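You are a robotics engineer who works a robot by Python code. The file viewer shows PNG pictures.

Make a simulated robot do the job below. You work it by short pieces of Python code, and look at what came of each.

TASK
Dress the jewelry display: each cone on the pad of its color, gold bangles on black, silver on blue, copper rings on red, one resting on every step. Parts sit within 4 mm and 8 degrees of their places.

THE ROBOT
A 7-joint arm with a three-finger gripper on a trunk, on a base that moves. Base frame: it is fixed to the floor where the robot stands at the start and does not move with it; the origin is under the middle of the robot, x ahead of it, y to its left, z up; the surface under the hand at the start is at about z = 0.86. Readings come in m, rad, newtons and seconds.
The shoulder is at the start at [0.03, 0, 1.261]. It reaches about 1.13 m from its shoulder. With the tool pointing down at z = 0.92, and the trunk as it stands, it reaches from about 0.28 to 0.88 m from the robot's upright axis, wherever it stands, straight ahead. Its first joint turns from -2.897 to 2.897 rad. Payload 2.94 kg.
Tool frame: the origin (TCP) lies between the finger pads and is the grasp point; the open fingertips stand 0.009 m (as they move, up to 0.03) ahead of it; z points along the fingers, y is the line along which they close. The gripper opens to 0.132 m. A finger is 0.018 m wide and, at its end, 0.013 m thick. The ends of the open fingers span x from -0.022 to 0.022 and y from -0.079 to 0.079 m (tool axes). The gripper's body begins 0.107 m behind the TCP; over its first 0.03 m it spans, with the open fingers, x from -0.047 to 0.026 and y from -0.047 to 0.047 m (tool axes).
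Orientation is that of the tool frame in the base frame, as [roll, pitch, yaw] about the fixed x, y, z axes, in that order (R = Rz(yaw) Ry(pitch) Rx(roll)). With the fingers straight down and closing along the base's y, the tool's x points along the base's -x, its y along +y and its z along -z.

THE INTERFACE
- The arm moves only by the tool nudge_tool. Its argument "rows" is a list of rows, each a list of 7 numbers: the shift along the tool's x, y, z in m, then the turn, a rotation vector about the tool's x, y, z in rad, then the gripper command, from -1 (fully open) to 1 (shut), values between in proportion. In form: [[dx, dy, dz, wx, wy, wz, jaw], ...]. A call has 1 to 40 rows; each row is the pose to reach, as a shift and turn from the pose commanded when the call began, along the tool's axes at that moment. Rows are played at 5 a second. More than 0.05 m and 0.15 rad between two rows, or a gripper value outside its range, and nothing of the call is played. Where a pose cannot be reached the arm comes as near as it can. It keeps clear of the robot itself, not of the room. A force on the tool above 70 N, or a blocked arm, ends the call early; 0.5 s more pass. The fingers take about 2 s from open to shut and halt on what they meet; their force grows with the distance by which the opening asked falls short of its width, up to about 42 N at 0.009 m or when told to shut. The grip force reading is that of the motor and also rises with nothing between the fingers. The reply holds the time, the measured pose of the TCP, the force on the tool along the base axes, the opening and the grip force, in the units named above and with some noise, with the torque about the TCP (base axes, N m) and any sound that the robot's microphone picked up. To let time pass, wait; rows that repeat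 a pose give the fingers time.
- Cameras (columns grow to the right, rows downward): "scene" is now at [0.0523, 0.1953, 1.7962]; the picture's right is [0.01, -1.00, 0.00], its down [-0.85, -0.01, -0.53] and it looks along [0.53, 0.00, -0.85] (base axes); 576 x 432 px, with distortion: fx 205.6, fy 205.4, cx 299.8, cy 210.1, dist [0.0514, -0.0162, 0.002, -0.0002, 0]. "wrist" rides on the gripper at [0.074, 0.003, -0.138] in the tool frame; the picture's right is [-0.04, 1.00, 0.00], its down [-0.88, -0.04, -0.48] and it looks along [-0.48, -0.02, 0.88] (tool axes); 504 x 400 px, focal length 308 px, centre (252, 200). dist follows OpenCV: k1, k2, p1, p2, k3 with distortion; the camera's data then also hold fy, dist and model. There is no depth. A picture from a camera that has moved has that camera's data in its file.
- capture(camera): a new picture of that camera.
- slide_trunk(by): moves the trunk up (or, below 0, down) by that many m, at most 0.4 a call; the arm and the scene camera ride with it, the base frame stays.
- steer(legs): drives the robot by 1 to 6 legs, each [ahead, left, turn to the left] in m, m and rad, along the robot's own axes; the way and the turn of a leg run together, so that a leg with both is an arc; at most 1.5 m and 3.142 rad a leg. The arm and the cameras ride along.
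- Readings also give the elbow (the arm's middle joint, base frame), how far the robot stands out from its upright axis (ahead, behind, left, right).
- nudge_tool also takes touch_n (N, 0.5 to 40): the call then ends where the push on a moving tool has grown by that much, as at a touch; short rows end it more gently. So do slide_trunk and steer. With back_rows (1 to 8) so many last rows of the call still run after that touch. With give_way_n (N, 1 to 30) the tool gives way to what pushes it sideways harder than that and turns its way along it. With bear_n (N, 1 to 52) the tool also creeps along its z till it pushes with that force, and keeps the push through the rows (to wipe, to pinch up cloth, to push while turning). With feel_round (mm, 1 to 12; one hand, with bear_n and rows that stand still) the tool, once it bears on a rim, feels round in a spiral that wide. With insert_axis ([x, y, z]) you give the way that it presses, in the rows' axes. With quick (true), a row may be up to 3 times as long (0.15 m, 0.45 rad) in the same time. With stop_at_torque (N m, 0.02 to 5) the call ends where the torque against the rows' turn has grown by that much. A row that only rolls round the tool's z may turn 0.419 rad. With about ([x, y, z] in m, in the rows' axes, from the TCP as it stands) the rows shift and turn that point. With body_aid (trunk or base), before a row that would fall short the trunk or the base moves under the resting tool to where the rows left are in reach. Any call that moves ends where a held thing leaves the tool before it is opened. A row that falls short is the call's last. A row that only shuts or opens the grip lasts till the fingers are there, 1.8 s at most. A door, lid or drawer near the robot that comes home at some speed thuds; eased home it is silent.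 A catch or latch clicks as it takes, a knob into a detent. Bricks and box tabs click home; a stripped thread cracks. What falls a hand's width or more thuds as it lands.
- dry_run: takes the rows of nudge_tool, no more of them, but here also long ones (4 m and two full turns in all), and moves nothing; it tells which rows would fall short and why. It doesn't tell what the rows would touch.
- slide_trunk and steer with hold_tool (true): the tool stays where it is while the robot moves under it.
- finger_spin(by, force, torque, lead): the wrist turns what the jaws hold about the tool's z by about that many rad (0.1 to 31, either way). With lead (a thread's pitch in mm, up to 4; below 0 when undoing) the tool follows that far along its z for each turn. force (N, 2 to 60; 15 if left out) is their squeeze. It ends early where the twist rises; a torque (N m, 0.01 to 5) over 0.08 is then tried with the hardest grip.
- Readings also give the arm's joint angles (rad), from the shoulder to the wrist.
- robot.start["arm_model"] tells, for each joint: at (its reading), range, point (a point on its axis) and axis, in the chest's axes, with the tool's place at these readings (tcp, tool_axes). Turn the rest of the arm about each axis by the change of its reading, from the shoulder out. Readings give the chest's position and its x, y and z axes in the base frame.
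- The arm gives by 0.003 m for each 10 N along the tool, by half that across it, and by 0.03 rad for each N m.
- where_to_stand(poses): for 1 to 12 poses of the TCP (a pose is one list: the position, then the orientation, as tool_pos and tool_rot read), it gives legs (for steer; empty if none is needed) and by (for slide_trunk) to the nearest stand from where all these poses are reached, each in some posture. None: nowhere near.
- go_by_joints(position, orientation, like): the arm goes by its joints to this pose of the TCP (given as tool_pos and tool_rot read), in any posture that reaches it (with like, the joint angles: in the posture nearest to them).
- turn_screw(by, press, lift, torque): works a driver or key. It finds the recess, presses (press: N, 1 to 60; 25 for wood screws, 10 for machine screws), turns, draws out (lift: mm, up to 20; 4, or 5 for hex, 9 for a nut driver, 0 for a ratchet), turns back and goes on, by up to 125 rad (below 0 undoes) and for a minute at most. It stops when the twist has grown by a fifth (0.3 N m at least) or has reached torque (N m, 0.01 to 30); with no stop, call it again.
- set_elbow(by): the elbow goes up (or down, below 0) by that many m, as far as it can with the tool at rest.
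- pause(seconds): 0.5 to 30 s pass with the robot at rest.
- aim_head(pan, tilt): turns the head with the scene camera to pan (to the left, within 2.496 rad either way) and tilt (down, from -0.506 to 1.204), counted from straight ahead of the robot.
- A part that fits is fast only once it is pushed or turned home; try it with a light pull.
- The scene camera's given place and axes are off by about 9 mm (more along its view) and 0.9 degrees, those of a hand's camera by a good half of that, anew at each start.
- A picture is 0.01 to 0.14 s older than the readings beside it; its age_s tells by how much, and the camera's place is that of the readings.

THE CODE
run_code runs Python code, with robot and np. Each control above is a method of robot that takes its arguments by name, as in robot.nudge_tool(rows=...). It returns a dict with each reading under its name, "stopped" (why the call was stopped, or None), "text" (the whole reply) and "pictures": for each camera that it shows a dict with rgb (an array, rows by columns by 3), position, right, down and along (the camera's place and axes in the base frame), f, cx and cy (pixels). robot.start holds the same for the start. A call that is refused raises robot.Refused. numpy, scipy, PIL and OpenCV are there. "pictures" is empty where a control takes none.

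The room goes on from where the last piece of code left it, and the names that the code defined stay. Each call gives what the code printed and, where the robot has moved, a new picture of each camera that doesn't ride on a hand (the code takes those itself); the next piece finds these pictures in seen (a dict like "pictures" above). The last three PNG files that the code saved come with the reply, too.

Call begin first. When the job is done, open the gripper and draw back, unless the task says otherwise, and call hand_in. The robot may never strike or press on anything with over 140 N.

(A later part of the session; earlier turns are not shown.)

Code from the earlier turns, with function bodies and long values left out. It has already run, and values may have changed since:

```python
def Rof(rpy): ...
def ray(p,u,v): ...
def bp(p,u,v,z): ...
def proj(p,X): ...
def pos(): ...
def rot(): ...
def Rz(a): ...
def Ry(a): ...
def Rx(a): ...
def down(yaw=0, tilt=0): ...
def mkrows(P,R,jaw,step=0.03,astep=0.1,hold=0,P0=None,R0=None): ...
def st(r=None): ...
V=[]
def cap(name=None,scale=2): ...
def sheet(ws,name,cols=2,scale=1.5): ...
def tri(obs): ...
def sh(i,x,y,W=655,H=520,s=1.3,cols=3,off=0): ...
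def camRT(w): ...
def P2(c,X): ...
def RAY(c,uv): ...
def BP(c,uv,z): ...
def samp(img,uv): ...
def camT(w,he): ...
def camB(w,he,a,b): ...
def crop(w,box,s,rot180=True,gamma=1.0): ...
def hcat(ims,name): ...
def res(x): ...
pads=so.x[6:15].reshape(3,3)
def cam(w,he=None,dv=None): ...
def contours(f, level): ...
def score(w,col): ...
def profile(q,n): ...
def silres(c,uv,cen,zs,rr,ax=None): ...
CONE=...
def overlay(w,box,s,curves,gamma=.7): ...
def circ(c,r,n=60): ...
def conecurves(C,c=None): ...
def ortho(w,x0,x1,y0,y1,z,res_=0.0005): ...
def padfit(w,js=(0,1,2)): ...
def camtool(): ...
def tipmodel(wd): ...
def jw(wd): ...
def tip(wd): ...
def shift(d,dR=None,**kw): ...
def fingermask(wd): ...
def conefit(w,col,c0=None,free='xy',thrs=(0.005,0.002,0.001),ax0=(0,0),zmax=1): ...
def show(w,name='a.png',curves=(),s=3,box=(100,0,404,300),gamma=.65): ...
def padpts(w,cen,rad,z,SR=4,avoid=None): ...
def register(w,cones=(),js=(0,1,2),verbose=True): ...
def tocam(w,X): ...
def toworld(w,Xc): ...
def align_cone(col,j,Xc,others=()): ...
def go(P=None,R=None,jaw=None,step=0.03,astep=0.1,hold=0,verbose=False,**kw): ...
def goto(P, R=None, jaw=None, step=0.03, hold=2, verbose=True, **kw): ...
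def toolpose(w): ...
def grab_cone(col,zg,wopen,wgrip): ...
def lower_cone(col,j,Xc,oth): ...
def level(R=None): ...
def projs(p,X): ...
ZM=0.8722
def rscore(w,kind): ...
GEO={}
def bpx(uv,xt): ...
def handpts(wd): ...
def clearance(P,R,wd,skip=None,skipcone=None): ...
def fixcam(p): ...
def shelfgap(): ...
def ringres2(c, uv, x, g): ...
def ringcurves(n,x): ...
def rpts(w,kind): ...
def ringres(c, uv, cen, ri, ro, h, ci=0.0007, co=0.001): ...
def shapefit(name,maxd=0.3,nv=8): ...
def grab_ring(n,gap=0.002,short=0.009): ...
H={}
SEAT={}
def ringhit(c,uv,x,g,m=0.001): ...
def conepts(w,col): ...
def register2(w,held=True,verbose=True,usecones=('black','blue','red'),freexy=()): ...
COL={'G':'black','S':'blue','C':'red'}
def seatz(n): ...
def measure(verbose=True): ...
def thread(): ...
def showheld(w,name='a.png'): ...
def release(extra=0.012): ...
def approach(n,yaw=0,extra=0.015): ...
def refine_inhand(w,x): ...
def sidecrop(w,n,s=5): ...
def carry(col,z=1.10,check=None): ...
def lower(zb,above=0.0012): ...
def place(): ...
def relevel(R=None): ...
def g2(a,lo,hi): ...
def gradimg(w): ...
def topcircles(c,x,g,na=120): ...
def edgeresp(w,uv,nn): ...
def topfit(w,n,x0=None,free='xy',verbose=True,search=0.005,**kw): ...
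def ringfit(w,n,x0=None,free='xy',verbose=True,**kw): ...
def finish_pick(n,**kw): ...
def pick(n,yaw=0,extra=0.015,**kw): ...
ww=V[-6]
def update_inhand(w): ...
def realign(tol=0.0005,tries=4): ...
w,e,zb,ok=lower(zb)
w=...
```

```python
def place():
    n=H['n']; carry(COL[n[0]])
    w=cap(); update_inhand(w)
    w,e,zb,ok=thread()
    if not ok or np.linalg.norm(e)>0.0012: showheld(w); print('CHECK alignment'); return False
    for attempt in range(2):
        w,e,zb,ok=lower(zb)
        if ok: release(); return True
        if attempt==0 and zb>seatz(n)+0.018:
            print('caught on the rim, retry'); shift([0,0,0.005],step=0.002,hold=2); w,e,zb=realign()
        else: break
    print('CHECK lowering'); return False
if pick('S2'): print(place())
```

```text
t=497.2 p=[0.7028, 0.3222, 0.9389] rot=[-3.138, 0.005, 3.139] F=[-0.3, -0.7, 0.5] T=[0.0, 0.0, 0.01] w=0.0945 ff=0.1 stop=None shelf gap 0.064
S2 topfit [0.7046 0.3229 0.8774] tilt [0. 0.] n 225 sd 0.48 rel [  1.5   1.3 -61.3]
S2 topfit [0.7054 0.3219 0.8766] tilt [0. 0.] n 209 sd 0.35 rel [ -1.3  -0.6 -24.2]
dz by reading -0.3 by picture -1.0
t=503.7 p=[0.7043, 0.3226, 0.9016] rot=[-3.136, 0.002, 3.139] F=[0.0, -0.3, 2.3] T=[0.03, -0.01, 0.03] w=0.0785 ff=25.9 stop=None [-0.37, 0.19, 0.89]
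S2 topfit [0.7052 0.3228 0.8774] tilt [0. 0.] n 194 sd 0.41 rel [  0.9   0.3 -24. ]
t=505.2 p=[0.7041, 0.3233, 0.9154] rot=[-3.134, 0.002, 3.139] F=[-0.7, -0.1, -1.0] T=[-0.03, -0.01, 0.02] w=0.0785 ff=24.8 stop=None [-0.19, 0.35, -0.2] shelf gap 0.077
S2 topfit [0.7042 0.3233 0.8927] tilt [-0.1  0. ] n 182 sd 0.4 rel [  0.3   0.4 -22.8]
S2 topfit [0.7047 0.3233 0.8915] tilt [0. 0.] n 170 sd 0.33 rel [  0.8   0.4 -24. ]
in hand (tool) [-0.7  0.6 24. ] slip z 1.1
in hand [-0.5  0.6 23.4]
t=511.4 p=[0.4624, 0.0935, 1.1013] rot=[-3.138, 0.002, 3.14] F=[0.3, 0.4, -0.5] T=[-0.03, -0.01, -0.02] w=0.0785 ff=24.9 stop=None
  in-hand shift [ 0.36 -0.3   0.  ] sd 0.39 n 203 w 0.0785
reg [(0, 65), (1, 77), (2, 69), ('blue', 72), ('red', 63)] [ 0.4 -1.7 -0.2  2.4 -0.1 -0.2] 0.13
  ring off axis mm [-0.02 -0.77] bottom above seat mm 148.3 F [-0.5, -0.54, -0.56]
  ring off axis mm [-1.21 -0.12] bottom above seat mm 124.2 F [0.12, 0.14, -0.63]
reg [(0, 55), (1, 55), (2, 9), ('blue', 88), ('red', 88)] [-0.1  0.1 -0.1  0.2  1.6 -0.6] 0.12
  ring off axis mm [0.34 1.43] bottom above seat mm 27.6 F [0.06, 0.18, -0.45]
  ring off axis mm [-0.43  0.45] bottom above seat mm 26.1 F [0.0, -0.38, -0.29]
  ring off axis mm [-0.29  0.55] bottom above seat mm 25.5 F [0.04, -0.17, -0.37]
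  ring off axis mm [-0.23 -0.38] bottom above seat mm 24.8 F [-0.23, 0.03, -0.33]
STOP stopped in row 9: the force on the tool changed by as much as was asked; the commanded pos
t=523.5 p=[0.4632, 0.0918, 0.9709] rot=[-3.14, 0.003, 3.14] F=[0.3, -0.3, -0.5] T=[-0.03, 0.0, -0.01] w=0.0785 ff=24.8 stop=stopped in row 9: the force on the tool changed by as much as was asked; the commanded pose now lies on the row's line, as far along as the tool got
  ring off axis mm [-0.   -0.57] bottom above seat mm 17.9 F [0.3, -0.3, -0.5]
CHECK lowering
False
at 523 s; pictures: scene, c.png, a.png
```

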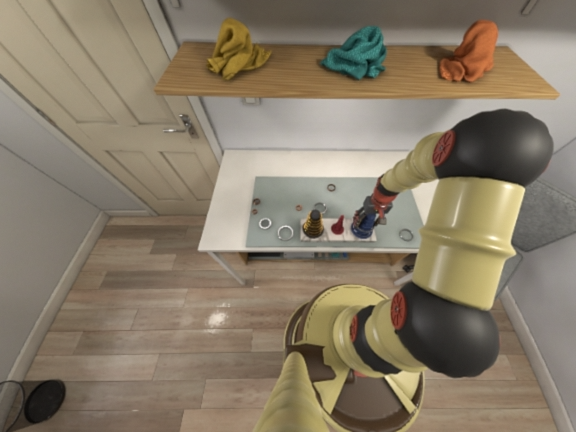

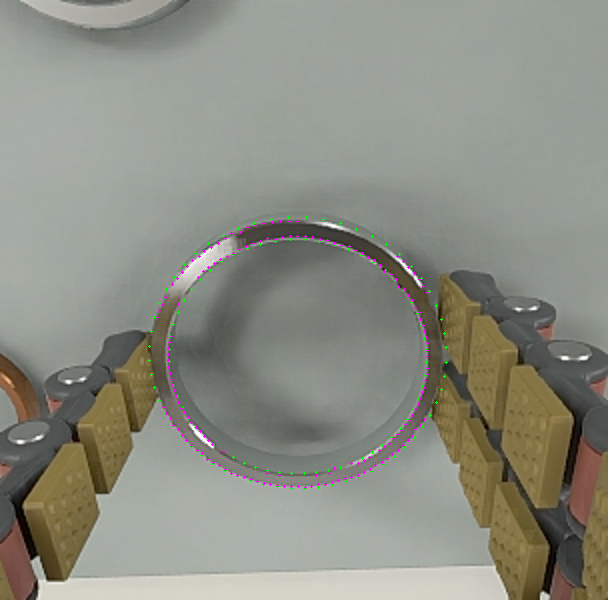

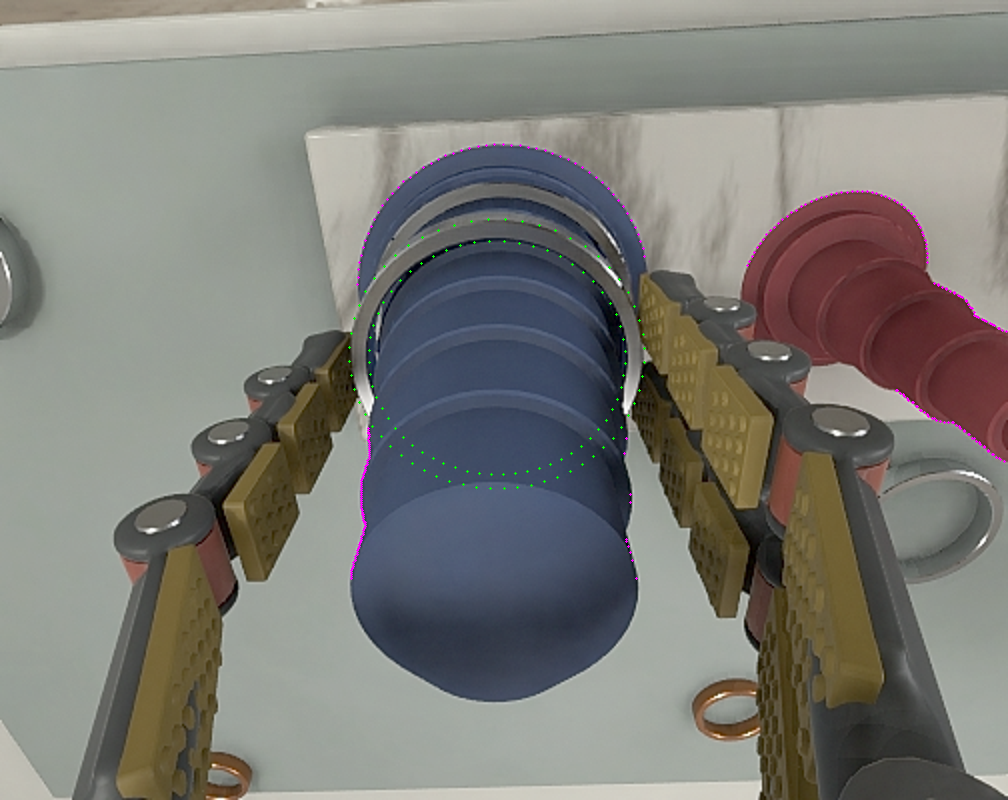

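```python
update_inhand(w)
w,e,zb=measure(False)
shift([e[0]*0.8,e[1]*0.8,0.001],hold=3); w,e,zb=measure(False)
w,e,zb,ok=lower(zb); print(ok)
if ok: w=release()
```

```text
in-hand shift [-2.28 -1.01  0.  ] sd 0.4 n 45 w 0.0969
  ring off axis mm [-2.29 -1.57] bottom above seat mm 17.9 F [0.3, -0.3, -0.5]
  ring off axis mm [-0.92 -0.66] bottom above seat mm 18.0 F [-1.52, 0.0, -0.15]
STOP stopped in row 14: the force on the tool changed by as much as was asked; the commanded po
t=527.7 p=[0.4651, 0.0947, 0.956] rot=[-3.14, 0.003, 3.14] F=[-1.4, 0.5, 0.1] T=[-0.04, -0.03, 0.0] w=0.0785 ff=25.4 stop=stopped in row 14: the force on the tool changed by as much as was asked; the commanded pose now lies on the row's line, as far along as the tool got
  ring off axis mm [-1.06 -0.11] bottom above seat mm 3.9 F [-1.4, 0.5, 0.1]
True
t=530.1 p=[0.4636, 0.0949, 0.9581] rot=[-3.14, 0.002, 3.14] F=[-0.3, 0.3, -0.8] T=[0.01, 0.0, -0.01] w=0.0917 ff=0.1 stop=None
at 536 s; pictures: scene, a.png, b.png
```

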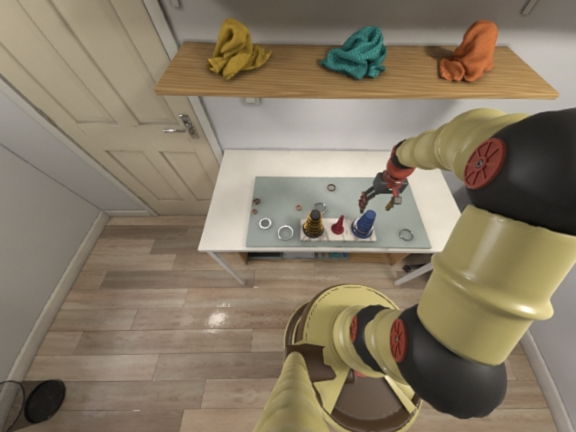

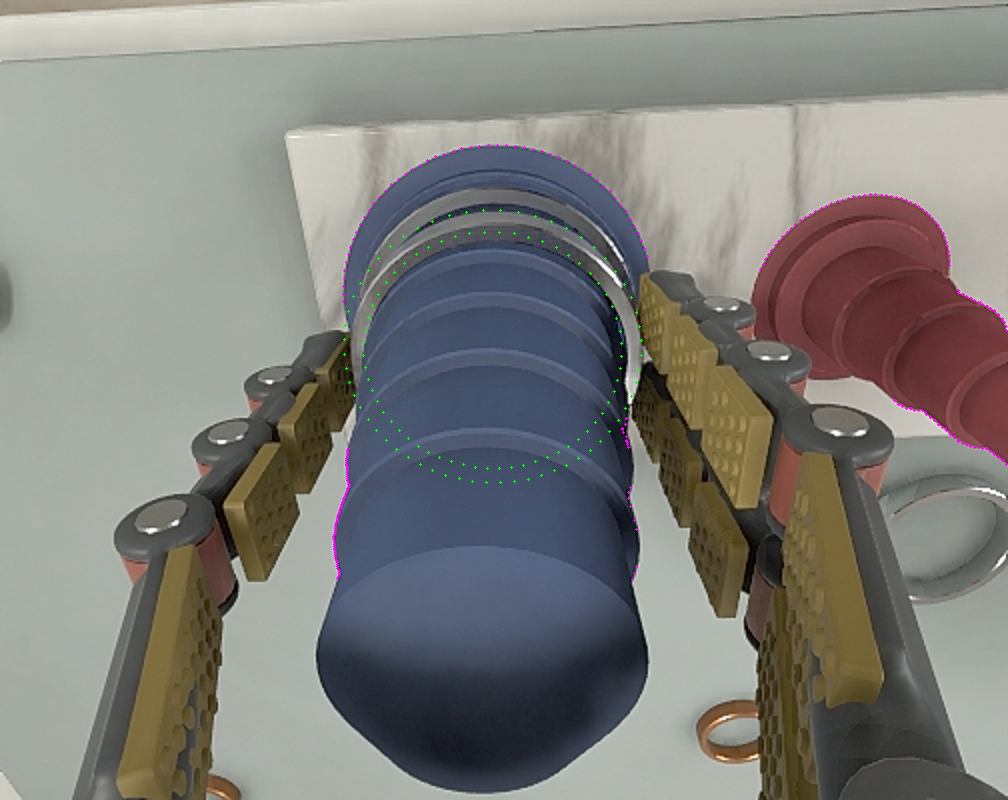

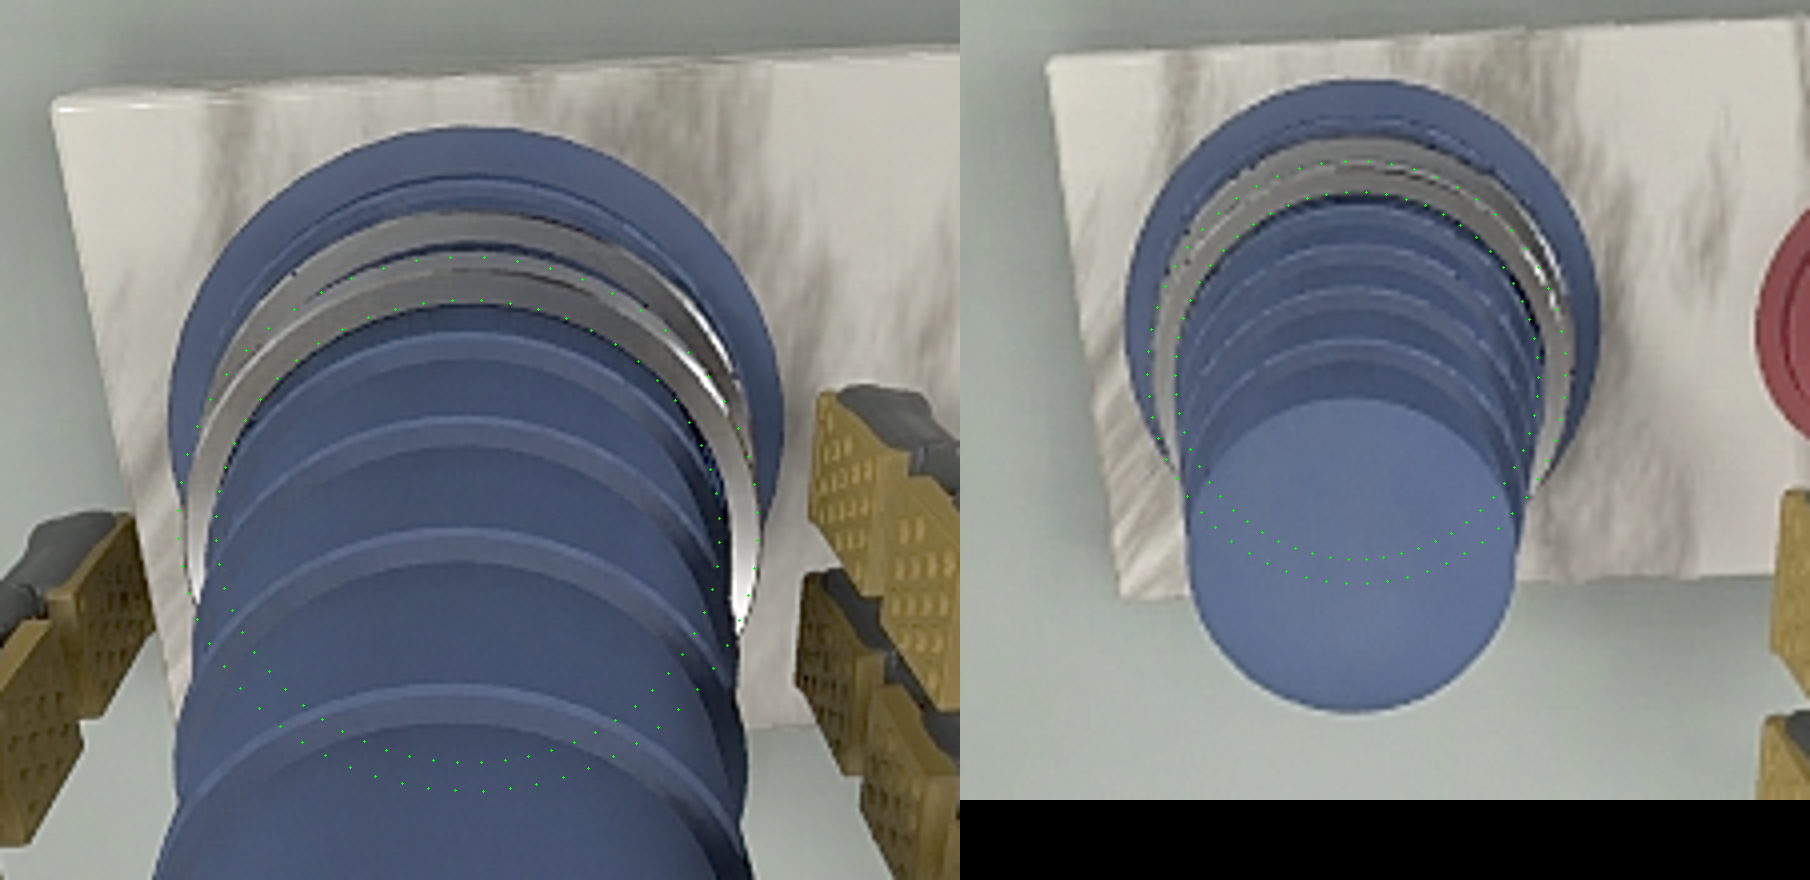

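```python
def recone(col):
    w=V[-1]; d=register2(w,held=False,freexy=(col,))[col]; CONE[col]['c'][:2]+=0.7*d[:2]
    j={'blue':0,'red':1,'black':2}[col]; print(col,'off pad centre mm',((CONE[col]['c'][:2]-pads[j,:2])*1000).round(2))
recone('blue')
goto([0.44,0.21,1.10],hold=3,verbose=False); w=cap(); register2(w,False); w.pop('used')
show(w,'b.png',box=(0,30,504,260),curves=sum([ringcurves(n,SEAT[n]) for n in SEAT],[]))
print(pick('S3',-90))
```

```text
reg [(0, 80), (1, 78), (2, 68), ('blue', 73), ('red', 49)] [ 0.3 -1.5 -0.5  2.2  1.2 -0.7  0.9  0.1] 0.13
blue off pad centre mm [ 0.96 -0.68]
reg [(0, 73), (1, 96), (2, 70), ('blue', 61), ('red', 38)] [-0.6 -0.2 -0.4 -0.   0.5  0. ] 0.12
t=545.2 p=[0.4477, 0.4582, 0.9388] rot=[3.141, 0.004, 1.566] F=[0.1, 0.3, -0.5] T=[-0.01, 0.01, -0.01] w=0.0882 ff=0.1 stop=None shelf gap 0.252
S3 topfit [0.4473 0.4558 0.8774] tilt [0. 0.] n 237 sd 0.37 rel [ -0.   -2.  -61.4]
S3 topfit [0.4468 0.456  0.8765] tilt [0. 0.] n 233 sd 0.34 rel [  0.4   0.1 -25. ]
dz by reading -0.1 by picture -0.9
t=551.7 p=[0.4481, 0.455, 0.9023] rot=[3.134, 0.003, 1.568] F=[1.1, 1.3, 1.3] T=[0.03, -0.07, -0.01] w=0.0711 ff=25.0 stop=None [0.0, 0.43, 0.69]
S3 topfit [0.4483 0.4545 0.8774] tilt [0. 0.] n 198 sd 0.32 rel [  0.3  -0.2 -25.1]
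t=553.1 p=[0.4473, 0.4547, 0.9177] rot=[3.134, 0.004, 1.568] F=[0.1, 0.2, -1.1] T=[0.0, 0.0, -0.02] w=0.0711 ff=25.1 stop=None [-0.09, -0.09, -0.22] shelf gap 0.261
S3 topfit [0.4475 0.4554 0.8943] tilt [1.7 0.5] n 183 sd 0.32 rel [  0.3   0.5 -23.3]
S3 topfit [0.4475 0.4547 0.8926] tilt [0. 0.] n 190 sd 0.36 rel [  0.2  -0.3 -25.1]
in hand (tool) [-0.2  0.  25.1] slip z 1.7
in hand [ 0.2  0.1 24.2]
True
at 553 s; pictures: scene, b.png, c.png
```

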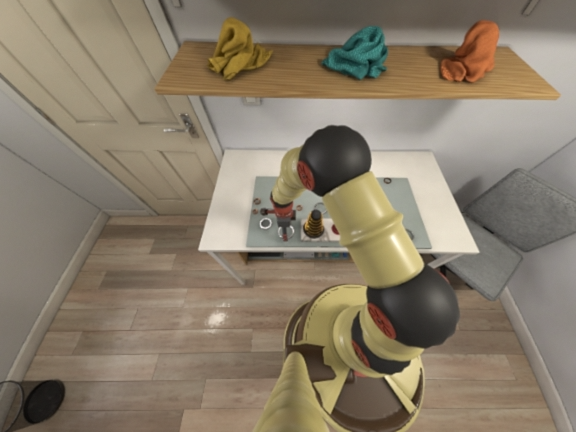

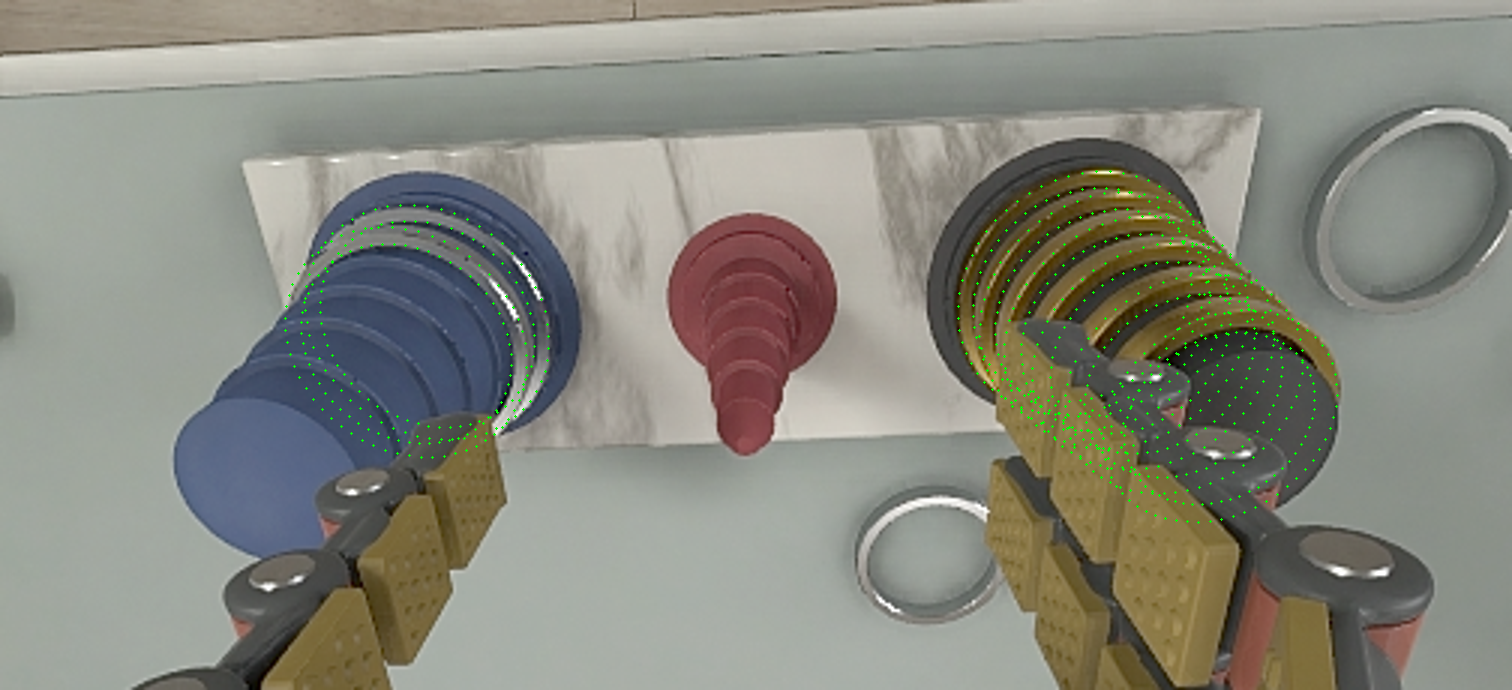

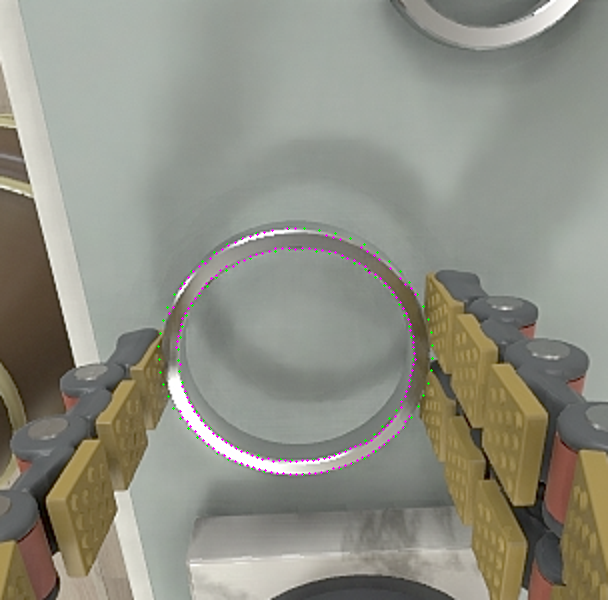

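```python
CONE['blue']['c'][0]+=0.0002
def place():
    n=H['n']; carry(COL[n[0]])
    w=cap(); register2(w,verbose=False); update_inhand(w)
    w,e,zb,ok=thread()
    if not ok or np.linalg.norm(e)>0.0012: showheld(w); print('CHECK alignment'); return False
    for attempt in range(3):
        w,e,zb,ok=lower(zb)
        if ok: release(); recone(COL[n[0]]); return True
        if attempt==2: break
        if zb>seatz(n)+0.020:
            print('caught on the rim, retry'); shift([0,0,0.005],step=0.002,hold=2); w,e,zb=realign()
        else:
            print('rubs, trim'); shift([*(np.clip(e*0.8,-0.0007,0.0007)),0.001],hold=3); w,e,zb=measure(False)
    print('CHECK lowering'); return False
print(place())
```

```text
t=559.0 p=[0.4605, 0.0912, 1.0998] rot=[-3.138, 0.001, 3.138] F=[-0.2, 0.0, -0.1] T=[-0.04, 0.02, 0.0] w=0.0711 ff=24.8 stop=None
  in-hand shift [0.16 0.16 0.  ] sd 0.37 n 163 w 0.0711
reg [(0, 69), (1, 73), (2, 68), ('blue', 72), ('red', 67)] [ 1.  -1.2  0.5  2.8  0.2  1.4] 0.12
  ring off axis mm [-2.64 -2.37] bottom above seat mm 124.4 F [-0.39, -0.58, -0.53]
  ring off axis mm [0.84 1.18] bottom above seat mm 103.1 F [-0.15, 0.15, -0.66]
reg [(0, 61), (1, 61), (2, 20), ('blue', 124), ('red', 133)] [ 1.2  0.2 -0.5  1.8  1.2 -0.4] 0.15
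  ring off axis mm [0.31 1.36] bottom above seat mm 28.7 F [-0.23, 0.07, -0.59]
  ring off axis mm [ 1.64 -0.03] bottom above seat mm 27.9 F [-0.03, -0.4, -0.22]
  ring off axis mm [ 0.6  -0.04] bottom above seat mm 27.2 F [0.09, 0.24, -0.57]
  ring off axis mm [-0.32  0.02] bottom above seat mm 26.7 F [0.09, -0.1, -0.59]
STOP stopped in row 22: the force on the tool changed by as much as was asked; the commanded po
t=572.7 p=[0.4625, 0.0932, 0.9792] rot=[-3.14, 0.001, 3.138] F=[-0.8, 0.5, 0.9] T=[0.1, -0.02, 0.01] w=0.0711 ff=24.9 stop=stopped in row 22: the force on the tool changed by as much as was asked; the commanded pose now lies on the row's line, as far along as the tool got
  ring off axis mm [-1.44  0.12] bottom above seat mm 2.7 F [-0.8, 0.5, 0.9]
t=574.9 p=[0.4627, 0.0939, 0.9781] rot=[-3.14, 0.0, 3.138] F=[0.6, 1.1, -0.3] T=[0.0, 0.02, -0.03] w=0.0855 ff=0.2 stop=None
reg [(0, 75), (1, 77), (2, 69), ('blue', 67), ('red', 53)] [-0.4 -0.9 -0.3  1.8  0.7 -0.  -0.1 -0.1] 0.12
blue off pad centre mm [ 1.08 -0.72]
True
at 580 s; pictures: scene, a.png, b.png
```

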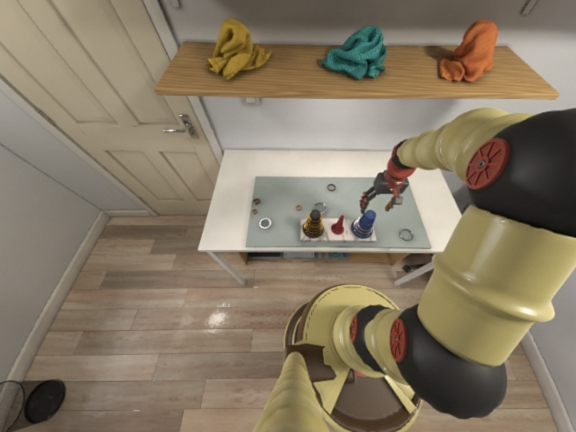

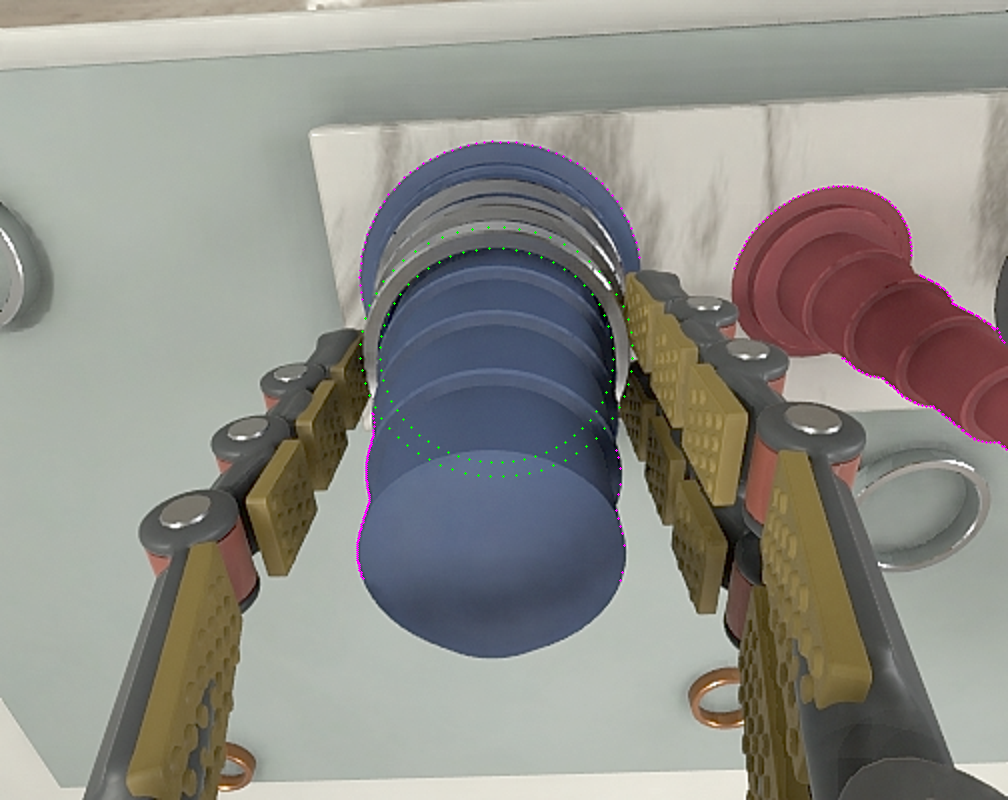

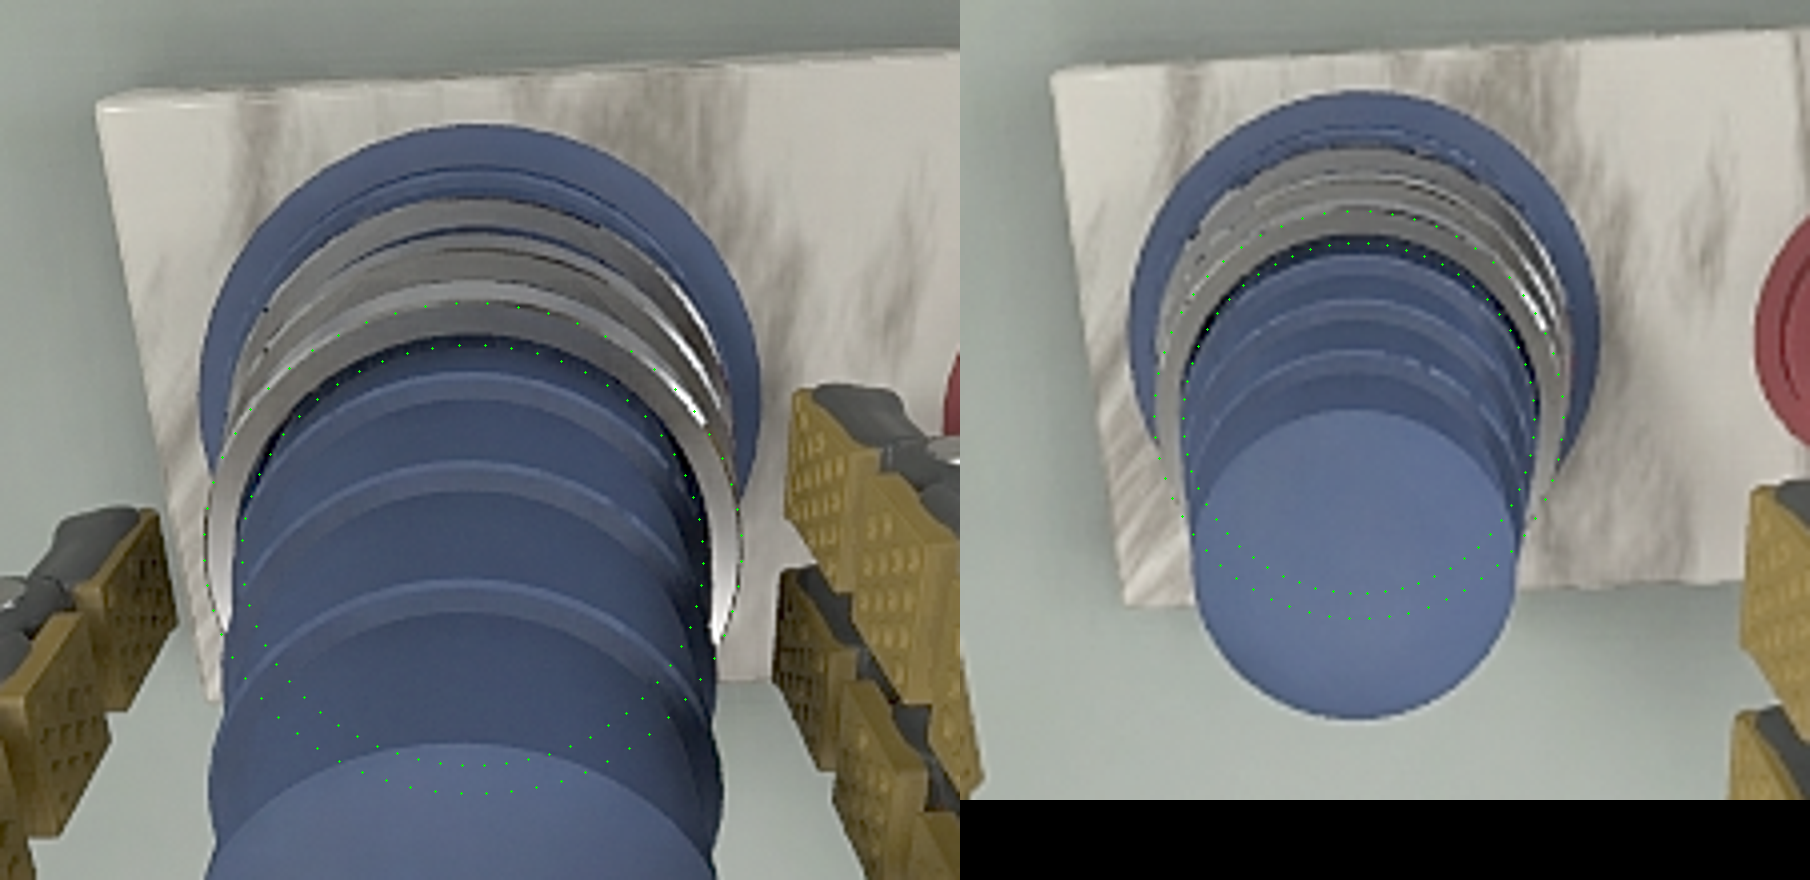

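```python
def bestyaw(n,ys=(0,10,20,30,-10,-20,-30),extra=0.015):
    g=GEO[n]; P=[*g['xy'],ZM+0.002+tip(2*g['ro'])]
    cs=[(y,)+clearance(P,down(y),2*g['ro']+extra,n) for y in ys]; print(cs)
    return max(cs,key=lambda c:min(c[1],20)-abs(c[0])*0.01)[0]
y=bestyaw('S4'); print(y)
if pick('S4',y): print(place())
```

```text
[(0, 5, 'black'), (10, 15, 'black'), (20, 21, 'board'), (30, 13, 'board'), (-10, 5, 'black'), (-20, 6, 'black'), (-30, 7, 'black')]
20
levelled [ 0.07 -0.28 -0.43] [-0.03 -0.19  0.2 ]
t=588.3 p=[0.5876, 0.2835, 0.9418] rot=[-3.14, 0.003, -2.789] F=[0.6, -0.3, -0.6] T=[0.04, -0.02, -0.03] w=0.0823 ff=0.1 stop=None shelf gap 0.136
S4 topfit [0.5888 0.283  0.8774] tilt [0. 0.] n 240 sd 0.4 rel [  1.2  -0.6 -64.4]
S4 topfit [0.5888 0.2837 0.877 ] tilt [0. 0.] n 232 sd 0.39 rel [  1.2   1.  -25.7]
dz by reading -0.3 by picture -0.6
t=594.1 p=[0.5891, 0.2831, 0.9026] rot=[-3.137, -0.002, -2.792] F=[0.3, -0.1, 1.1] T=[-0.04, -0.02, 0.0] w=0.0655 ff=25.2 stop=None [-0.07, 0.17, 0.25]
S4 topfit [0.5884 0.2829 0.8774] tilt [0. 0.] n 195 sd 0.38 rel [ -0.4  -0.1 -25.2]
t=595.6 p=[0.5885, 0.2831, 0.9176] rot=[-3.139, -0.002, -2.792] F=[0.1, 0.9, 0.0] T=[0.0, 0.0, 0.01] w=0.0655 ff=25.7 stop=None [0.07, -0.06, -0.16] shelf gap 0.146
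S4 topfit [0.5876 0.2833 0.8936] tilt [-2.3  0.3] n 178 sd 0.37 rel [ -0.7  -0.  -24. ]
S4 topfit [0.5882 0.2834 0.8925] tilt [0. 0.] n 194 sd 0.43 rel [ -0.1   0.1 -25.2]
in hand (tool) [ 0.   0.2 25.2] slip z 1.2
in hand [ 0.3  0.2 24.6]
t=601.6 p=[0.4641, 0.0926, 1.0973] rot=[3.141, 0.001, 3.14] F=[0.3, 0.7, -0.2] T=[0.02, 0.0, 0.04] w=0.0655 ff=25.4 stop=None
  in-hand shift [0.01 0.06 0.  ] sd 0.4 n 195 w 0.0655
reg [(0, 75), (1, 83), (2, 68), ('blue', 69), ('red', 67)] [ 0.5 -0.7  0.2  1.3  1.7 -0.5] 0.12
  ring off axis mm [ 0.12 -0.89] bottom above seat mm 99.0 F [-0.18, -0.3, -0.24]
  ring off axis mm [0.18 1.31] bottom above seat mm 80.8 F [0.27, -0.12, -0.74]
reg [(0, 65), (1, 64), (2, 29), ('blue', 77), ('red', 133)] [ 1.3 -0.9  0.2  0.3  2.9 -0.1] 0.14
  ring off axis mm [-0.48 -0.26] bottom above seat mm 28.0 F [0.08, -0.19, -0.53]
  ring off axis mm [ 0.71 -0.2 ] bottom above seat mm 27.4 F [0.12, -0.02, -0.15]
  ring off axis mm [0.8  0.87] bottom above seat mm 26.8 F [-0.15, -0.14, -0.19]
  ring off axis mm [ 0.01 -0.06] bottom above seat mm 26.2 F [0.14, -0.03, -0.71]
STOP stopped in row 23: the force on the tool changed by as much as was asked; the commanded po
t=613.9 p=[0.4634, 0.0928, 1.0011] rot=[3.139, 0.003, 3.14] F=[-0.4, 1.0, 0.3] T=[0.0, -0.01, -0.01] w=0.0654 ff=25.8 stop=stopped in row 23: the force on the tool changed by as much as was asked; the commanded pose now lies on the row's line, as far along as the tool got
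  ring off axis mm [-0.13 -0.52] bottom above seat mm 2.3 F [0.03, 0.43, 0.87]
t=616.0 p=[0.4636, 0.093, 1.0011] rot=[3.139, 0.001, 3.14] F=[-0.2, -0.9, 0.1] T=[-0.01, 0.01, 0.01] w=0.0798 ff=0.1 stop=None
reg [(0, 75), (1, 77), (2, 69), ('blue', 60), ('red', 59)] [-0.2 -0.9  0.3  2.   1.2 -0.5 -0.2 -0.2] 0.12
blue off pad centre mm [ 0.91 -0.88]
True
at 621 s; pictures: scene, c.png, a.png, b.png
```

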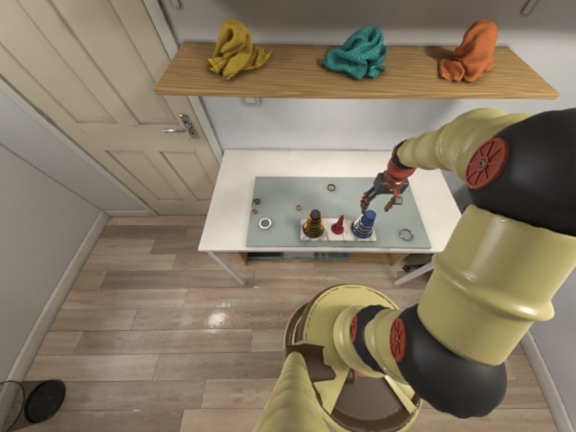

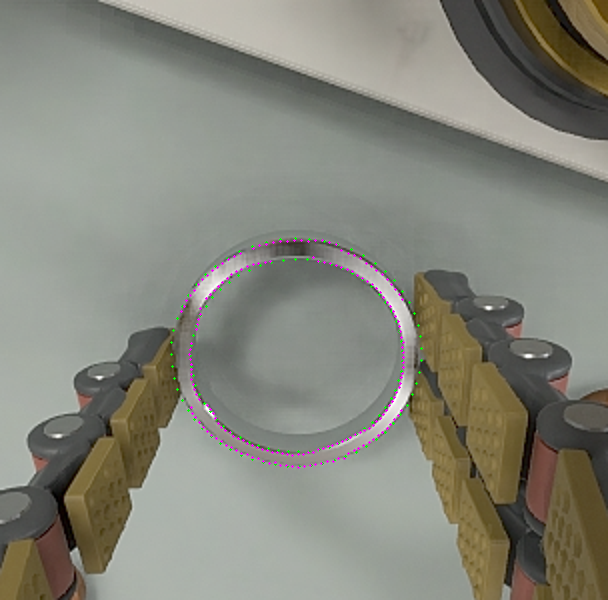

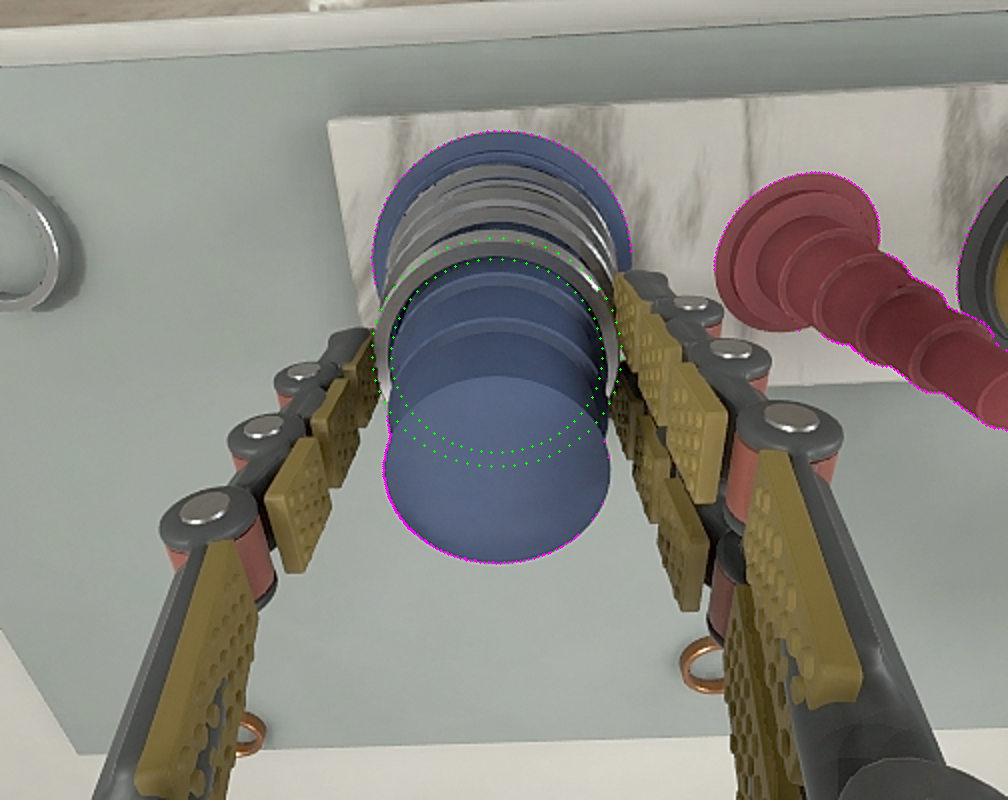

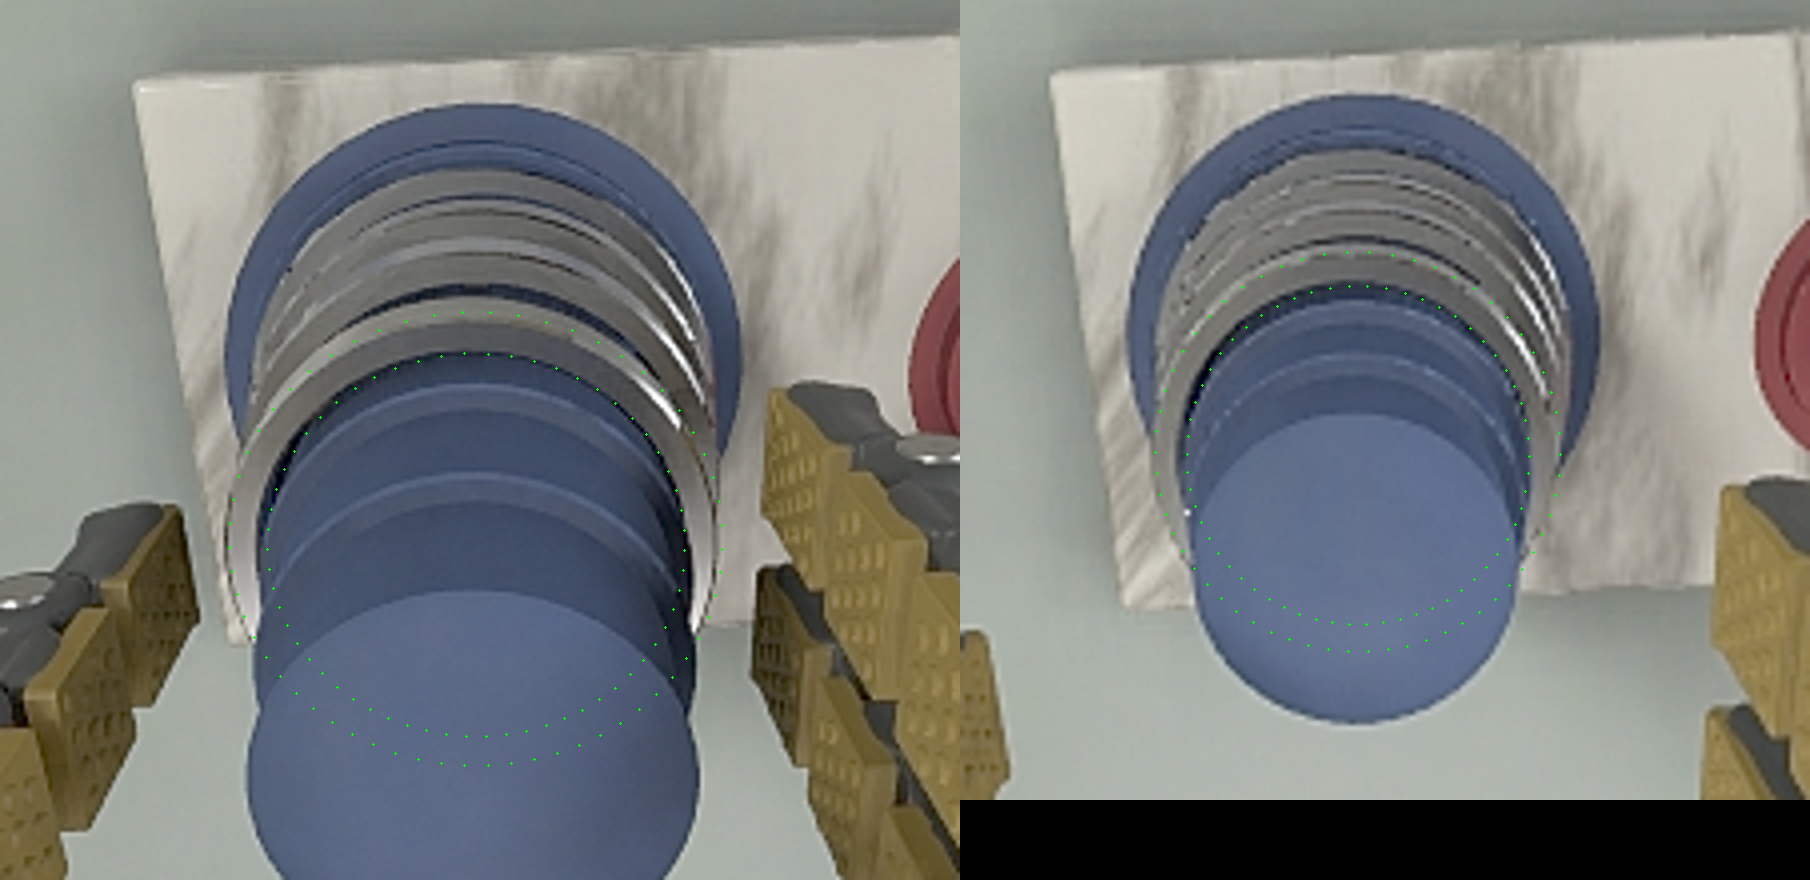

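```python
if pick('S5'): print(place())
```

```text
t=627.0 p=[0.444, -0.1176, 0.9409] rot=[3.137, -0.001, 3.14] F=[-1.6, 0.3, -0.5] T=[-0.01, 0.01, -0.01] w=0.0765 ff=0.0 stop=None shelf gap 0.254
S5 topfit [ 0.444  -0.1178  0.8774] tilt [0. 0.] n 232 sd 0.37 rel [ -0.2   0.3 -63. ]
S5 topfit [ 0.4437 -0.1187  0.8776] tilt [0. 0.] n 225 sd 0.34 rel [ -0.4   0.5 -25.7]
dz by reading -0.2 by picture -0.0
t=632.1 p=[0.4441, -0.1192, 0.9033] rot=[3.138, 0.004, 3.139] F=[-0.1, -0.5, 2.1] T=[-0.05, -0.01, -0.04] w=0.0603 ff=24.5 stop=None [-0.08, 0.01, 1.14]
S5 topfit [ 0.4432 -0.1182  0.8774] tilt [0. 0.] n 191 sd 0.3 rel [ -0.7   0.8 -26. ]
t=633.6 p=[0.4451, -0.1182, 0.9179] rot=[3.136, 0.004, 3.141] F=[-0.2, -0.4, -0.2] T=[-0.03, -0.05, 0.03] w=0.0603 ff=23.5 stop=None [0.19, 0.17, -0.24] shelf gap 0.263
S5 topfit [ 0.4441 -0.1178  0.8931] tilt [1.  1.3] n 193 sd 0.35 rel [ -1.1   0.9 -24.9]
S5 topfit [ 0.4446 -0.1178  0.8919] tilt [0. 0.] n 202 sd 0.37 rel [ -0.5   0.9 -26. ]
in hand (tool) [ 0.7  0.7 26.1] slip z 1.1
in hand [ 0.9  0.7 25.5]
t=638.2 p=[0.4646, 0.0937, 1.1009] rot=[3.136, 0.004, 3.139] F=[0.5, -0.4, -0.2] T=[-0.03, 0.01, -0.01] w=0.0603 ff=23.5 stop=None
  in-hand shift [0.16 0.11 0.  ] sd 0.37 n 185 w 0.0603
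reg [(0, 75), (1, 94), (2, 70), ('blue', 60), ('red', 64)] [-0.4 -1.1  0.2  1.4  0.7  0.1] 0.12
  ring off axis mm [-1.18  0.64] bottom above seat mm 79.9 F [-0.05, 0.67, -0.4]
  ring off axis mm [1.73 0.65] bottom above seat mm 58.9 F [-0.07, -0.15, -0.53]
reg [(0, 69), (1, 76), (2, 43), ('red', 106)] [-0.1 -1.1 -0.9  1.7  1.6 -0.6] 0.14
  ring off axis mm [1.56 0.83] bottom above seat mm 28.6 F [0.02, 0.51, -0.39]
  ring off axis mm [ 0.41 -0.49] bottom above seat mm 27.5 F [0.04, -0.04, -0.43]
  ring off axis mm [ 0.47 -0.52] bottom above seat mm 27.5 F [0.05, -0.01, -0.38]
  ring off axis mm [-0.53 -0.34] bottom above seat mm 26.8 F [-0.03, 0.09, -0.76]
STOP stopped in row 22: the force on the tool changed by as much as was asked; the commanded po
t=650.0 p=[0.4646, 0.0932, 1.0243] rot=[3.138, 0.004, 3.141] F=[-0.6, -0.4, 1.2] T=[0.0, 0.01, -0.01] w=0.0603 ff=23.7 stop=stopped in row 22: the force on the tool changed by as much as was asked; the commanded pose now lies on the row's line, as far along as the tool got
  ring off axis mm [-0.86  0.45] bottom above seat mm 2.1 F [-0.6, -0.4, 1.2]
t=652.4 p=[0.4648, 0.0934, 1.0244] rot=[3.138, 0.002, 3.141] F=[0.1, 1.0, 0.0] T=[-0.04, 0.0, 0.03] w=0.0732 ff=0.0 stop=None
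reg [(0, 75), (1, 78), (2, 69), ('blue', 49), ('red', 66)] [ 1.  -0.3 -0.3  1.5  0.7 -1.   0.   0.1] 0.13
blue off pad centre mm [ 0.95 -0.84]
True
at 656 s; pictures: scene, c.png, a.png, b.png
```

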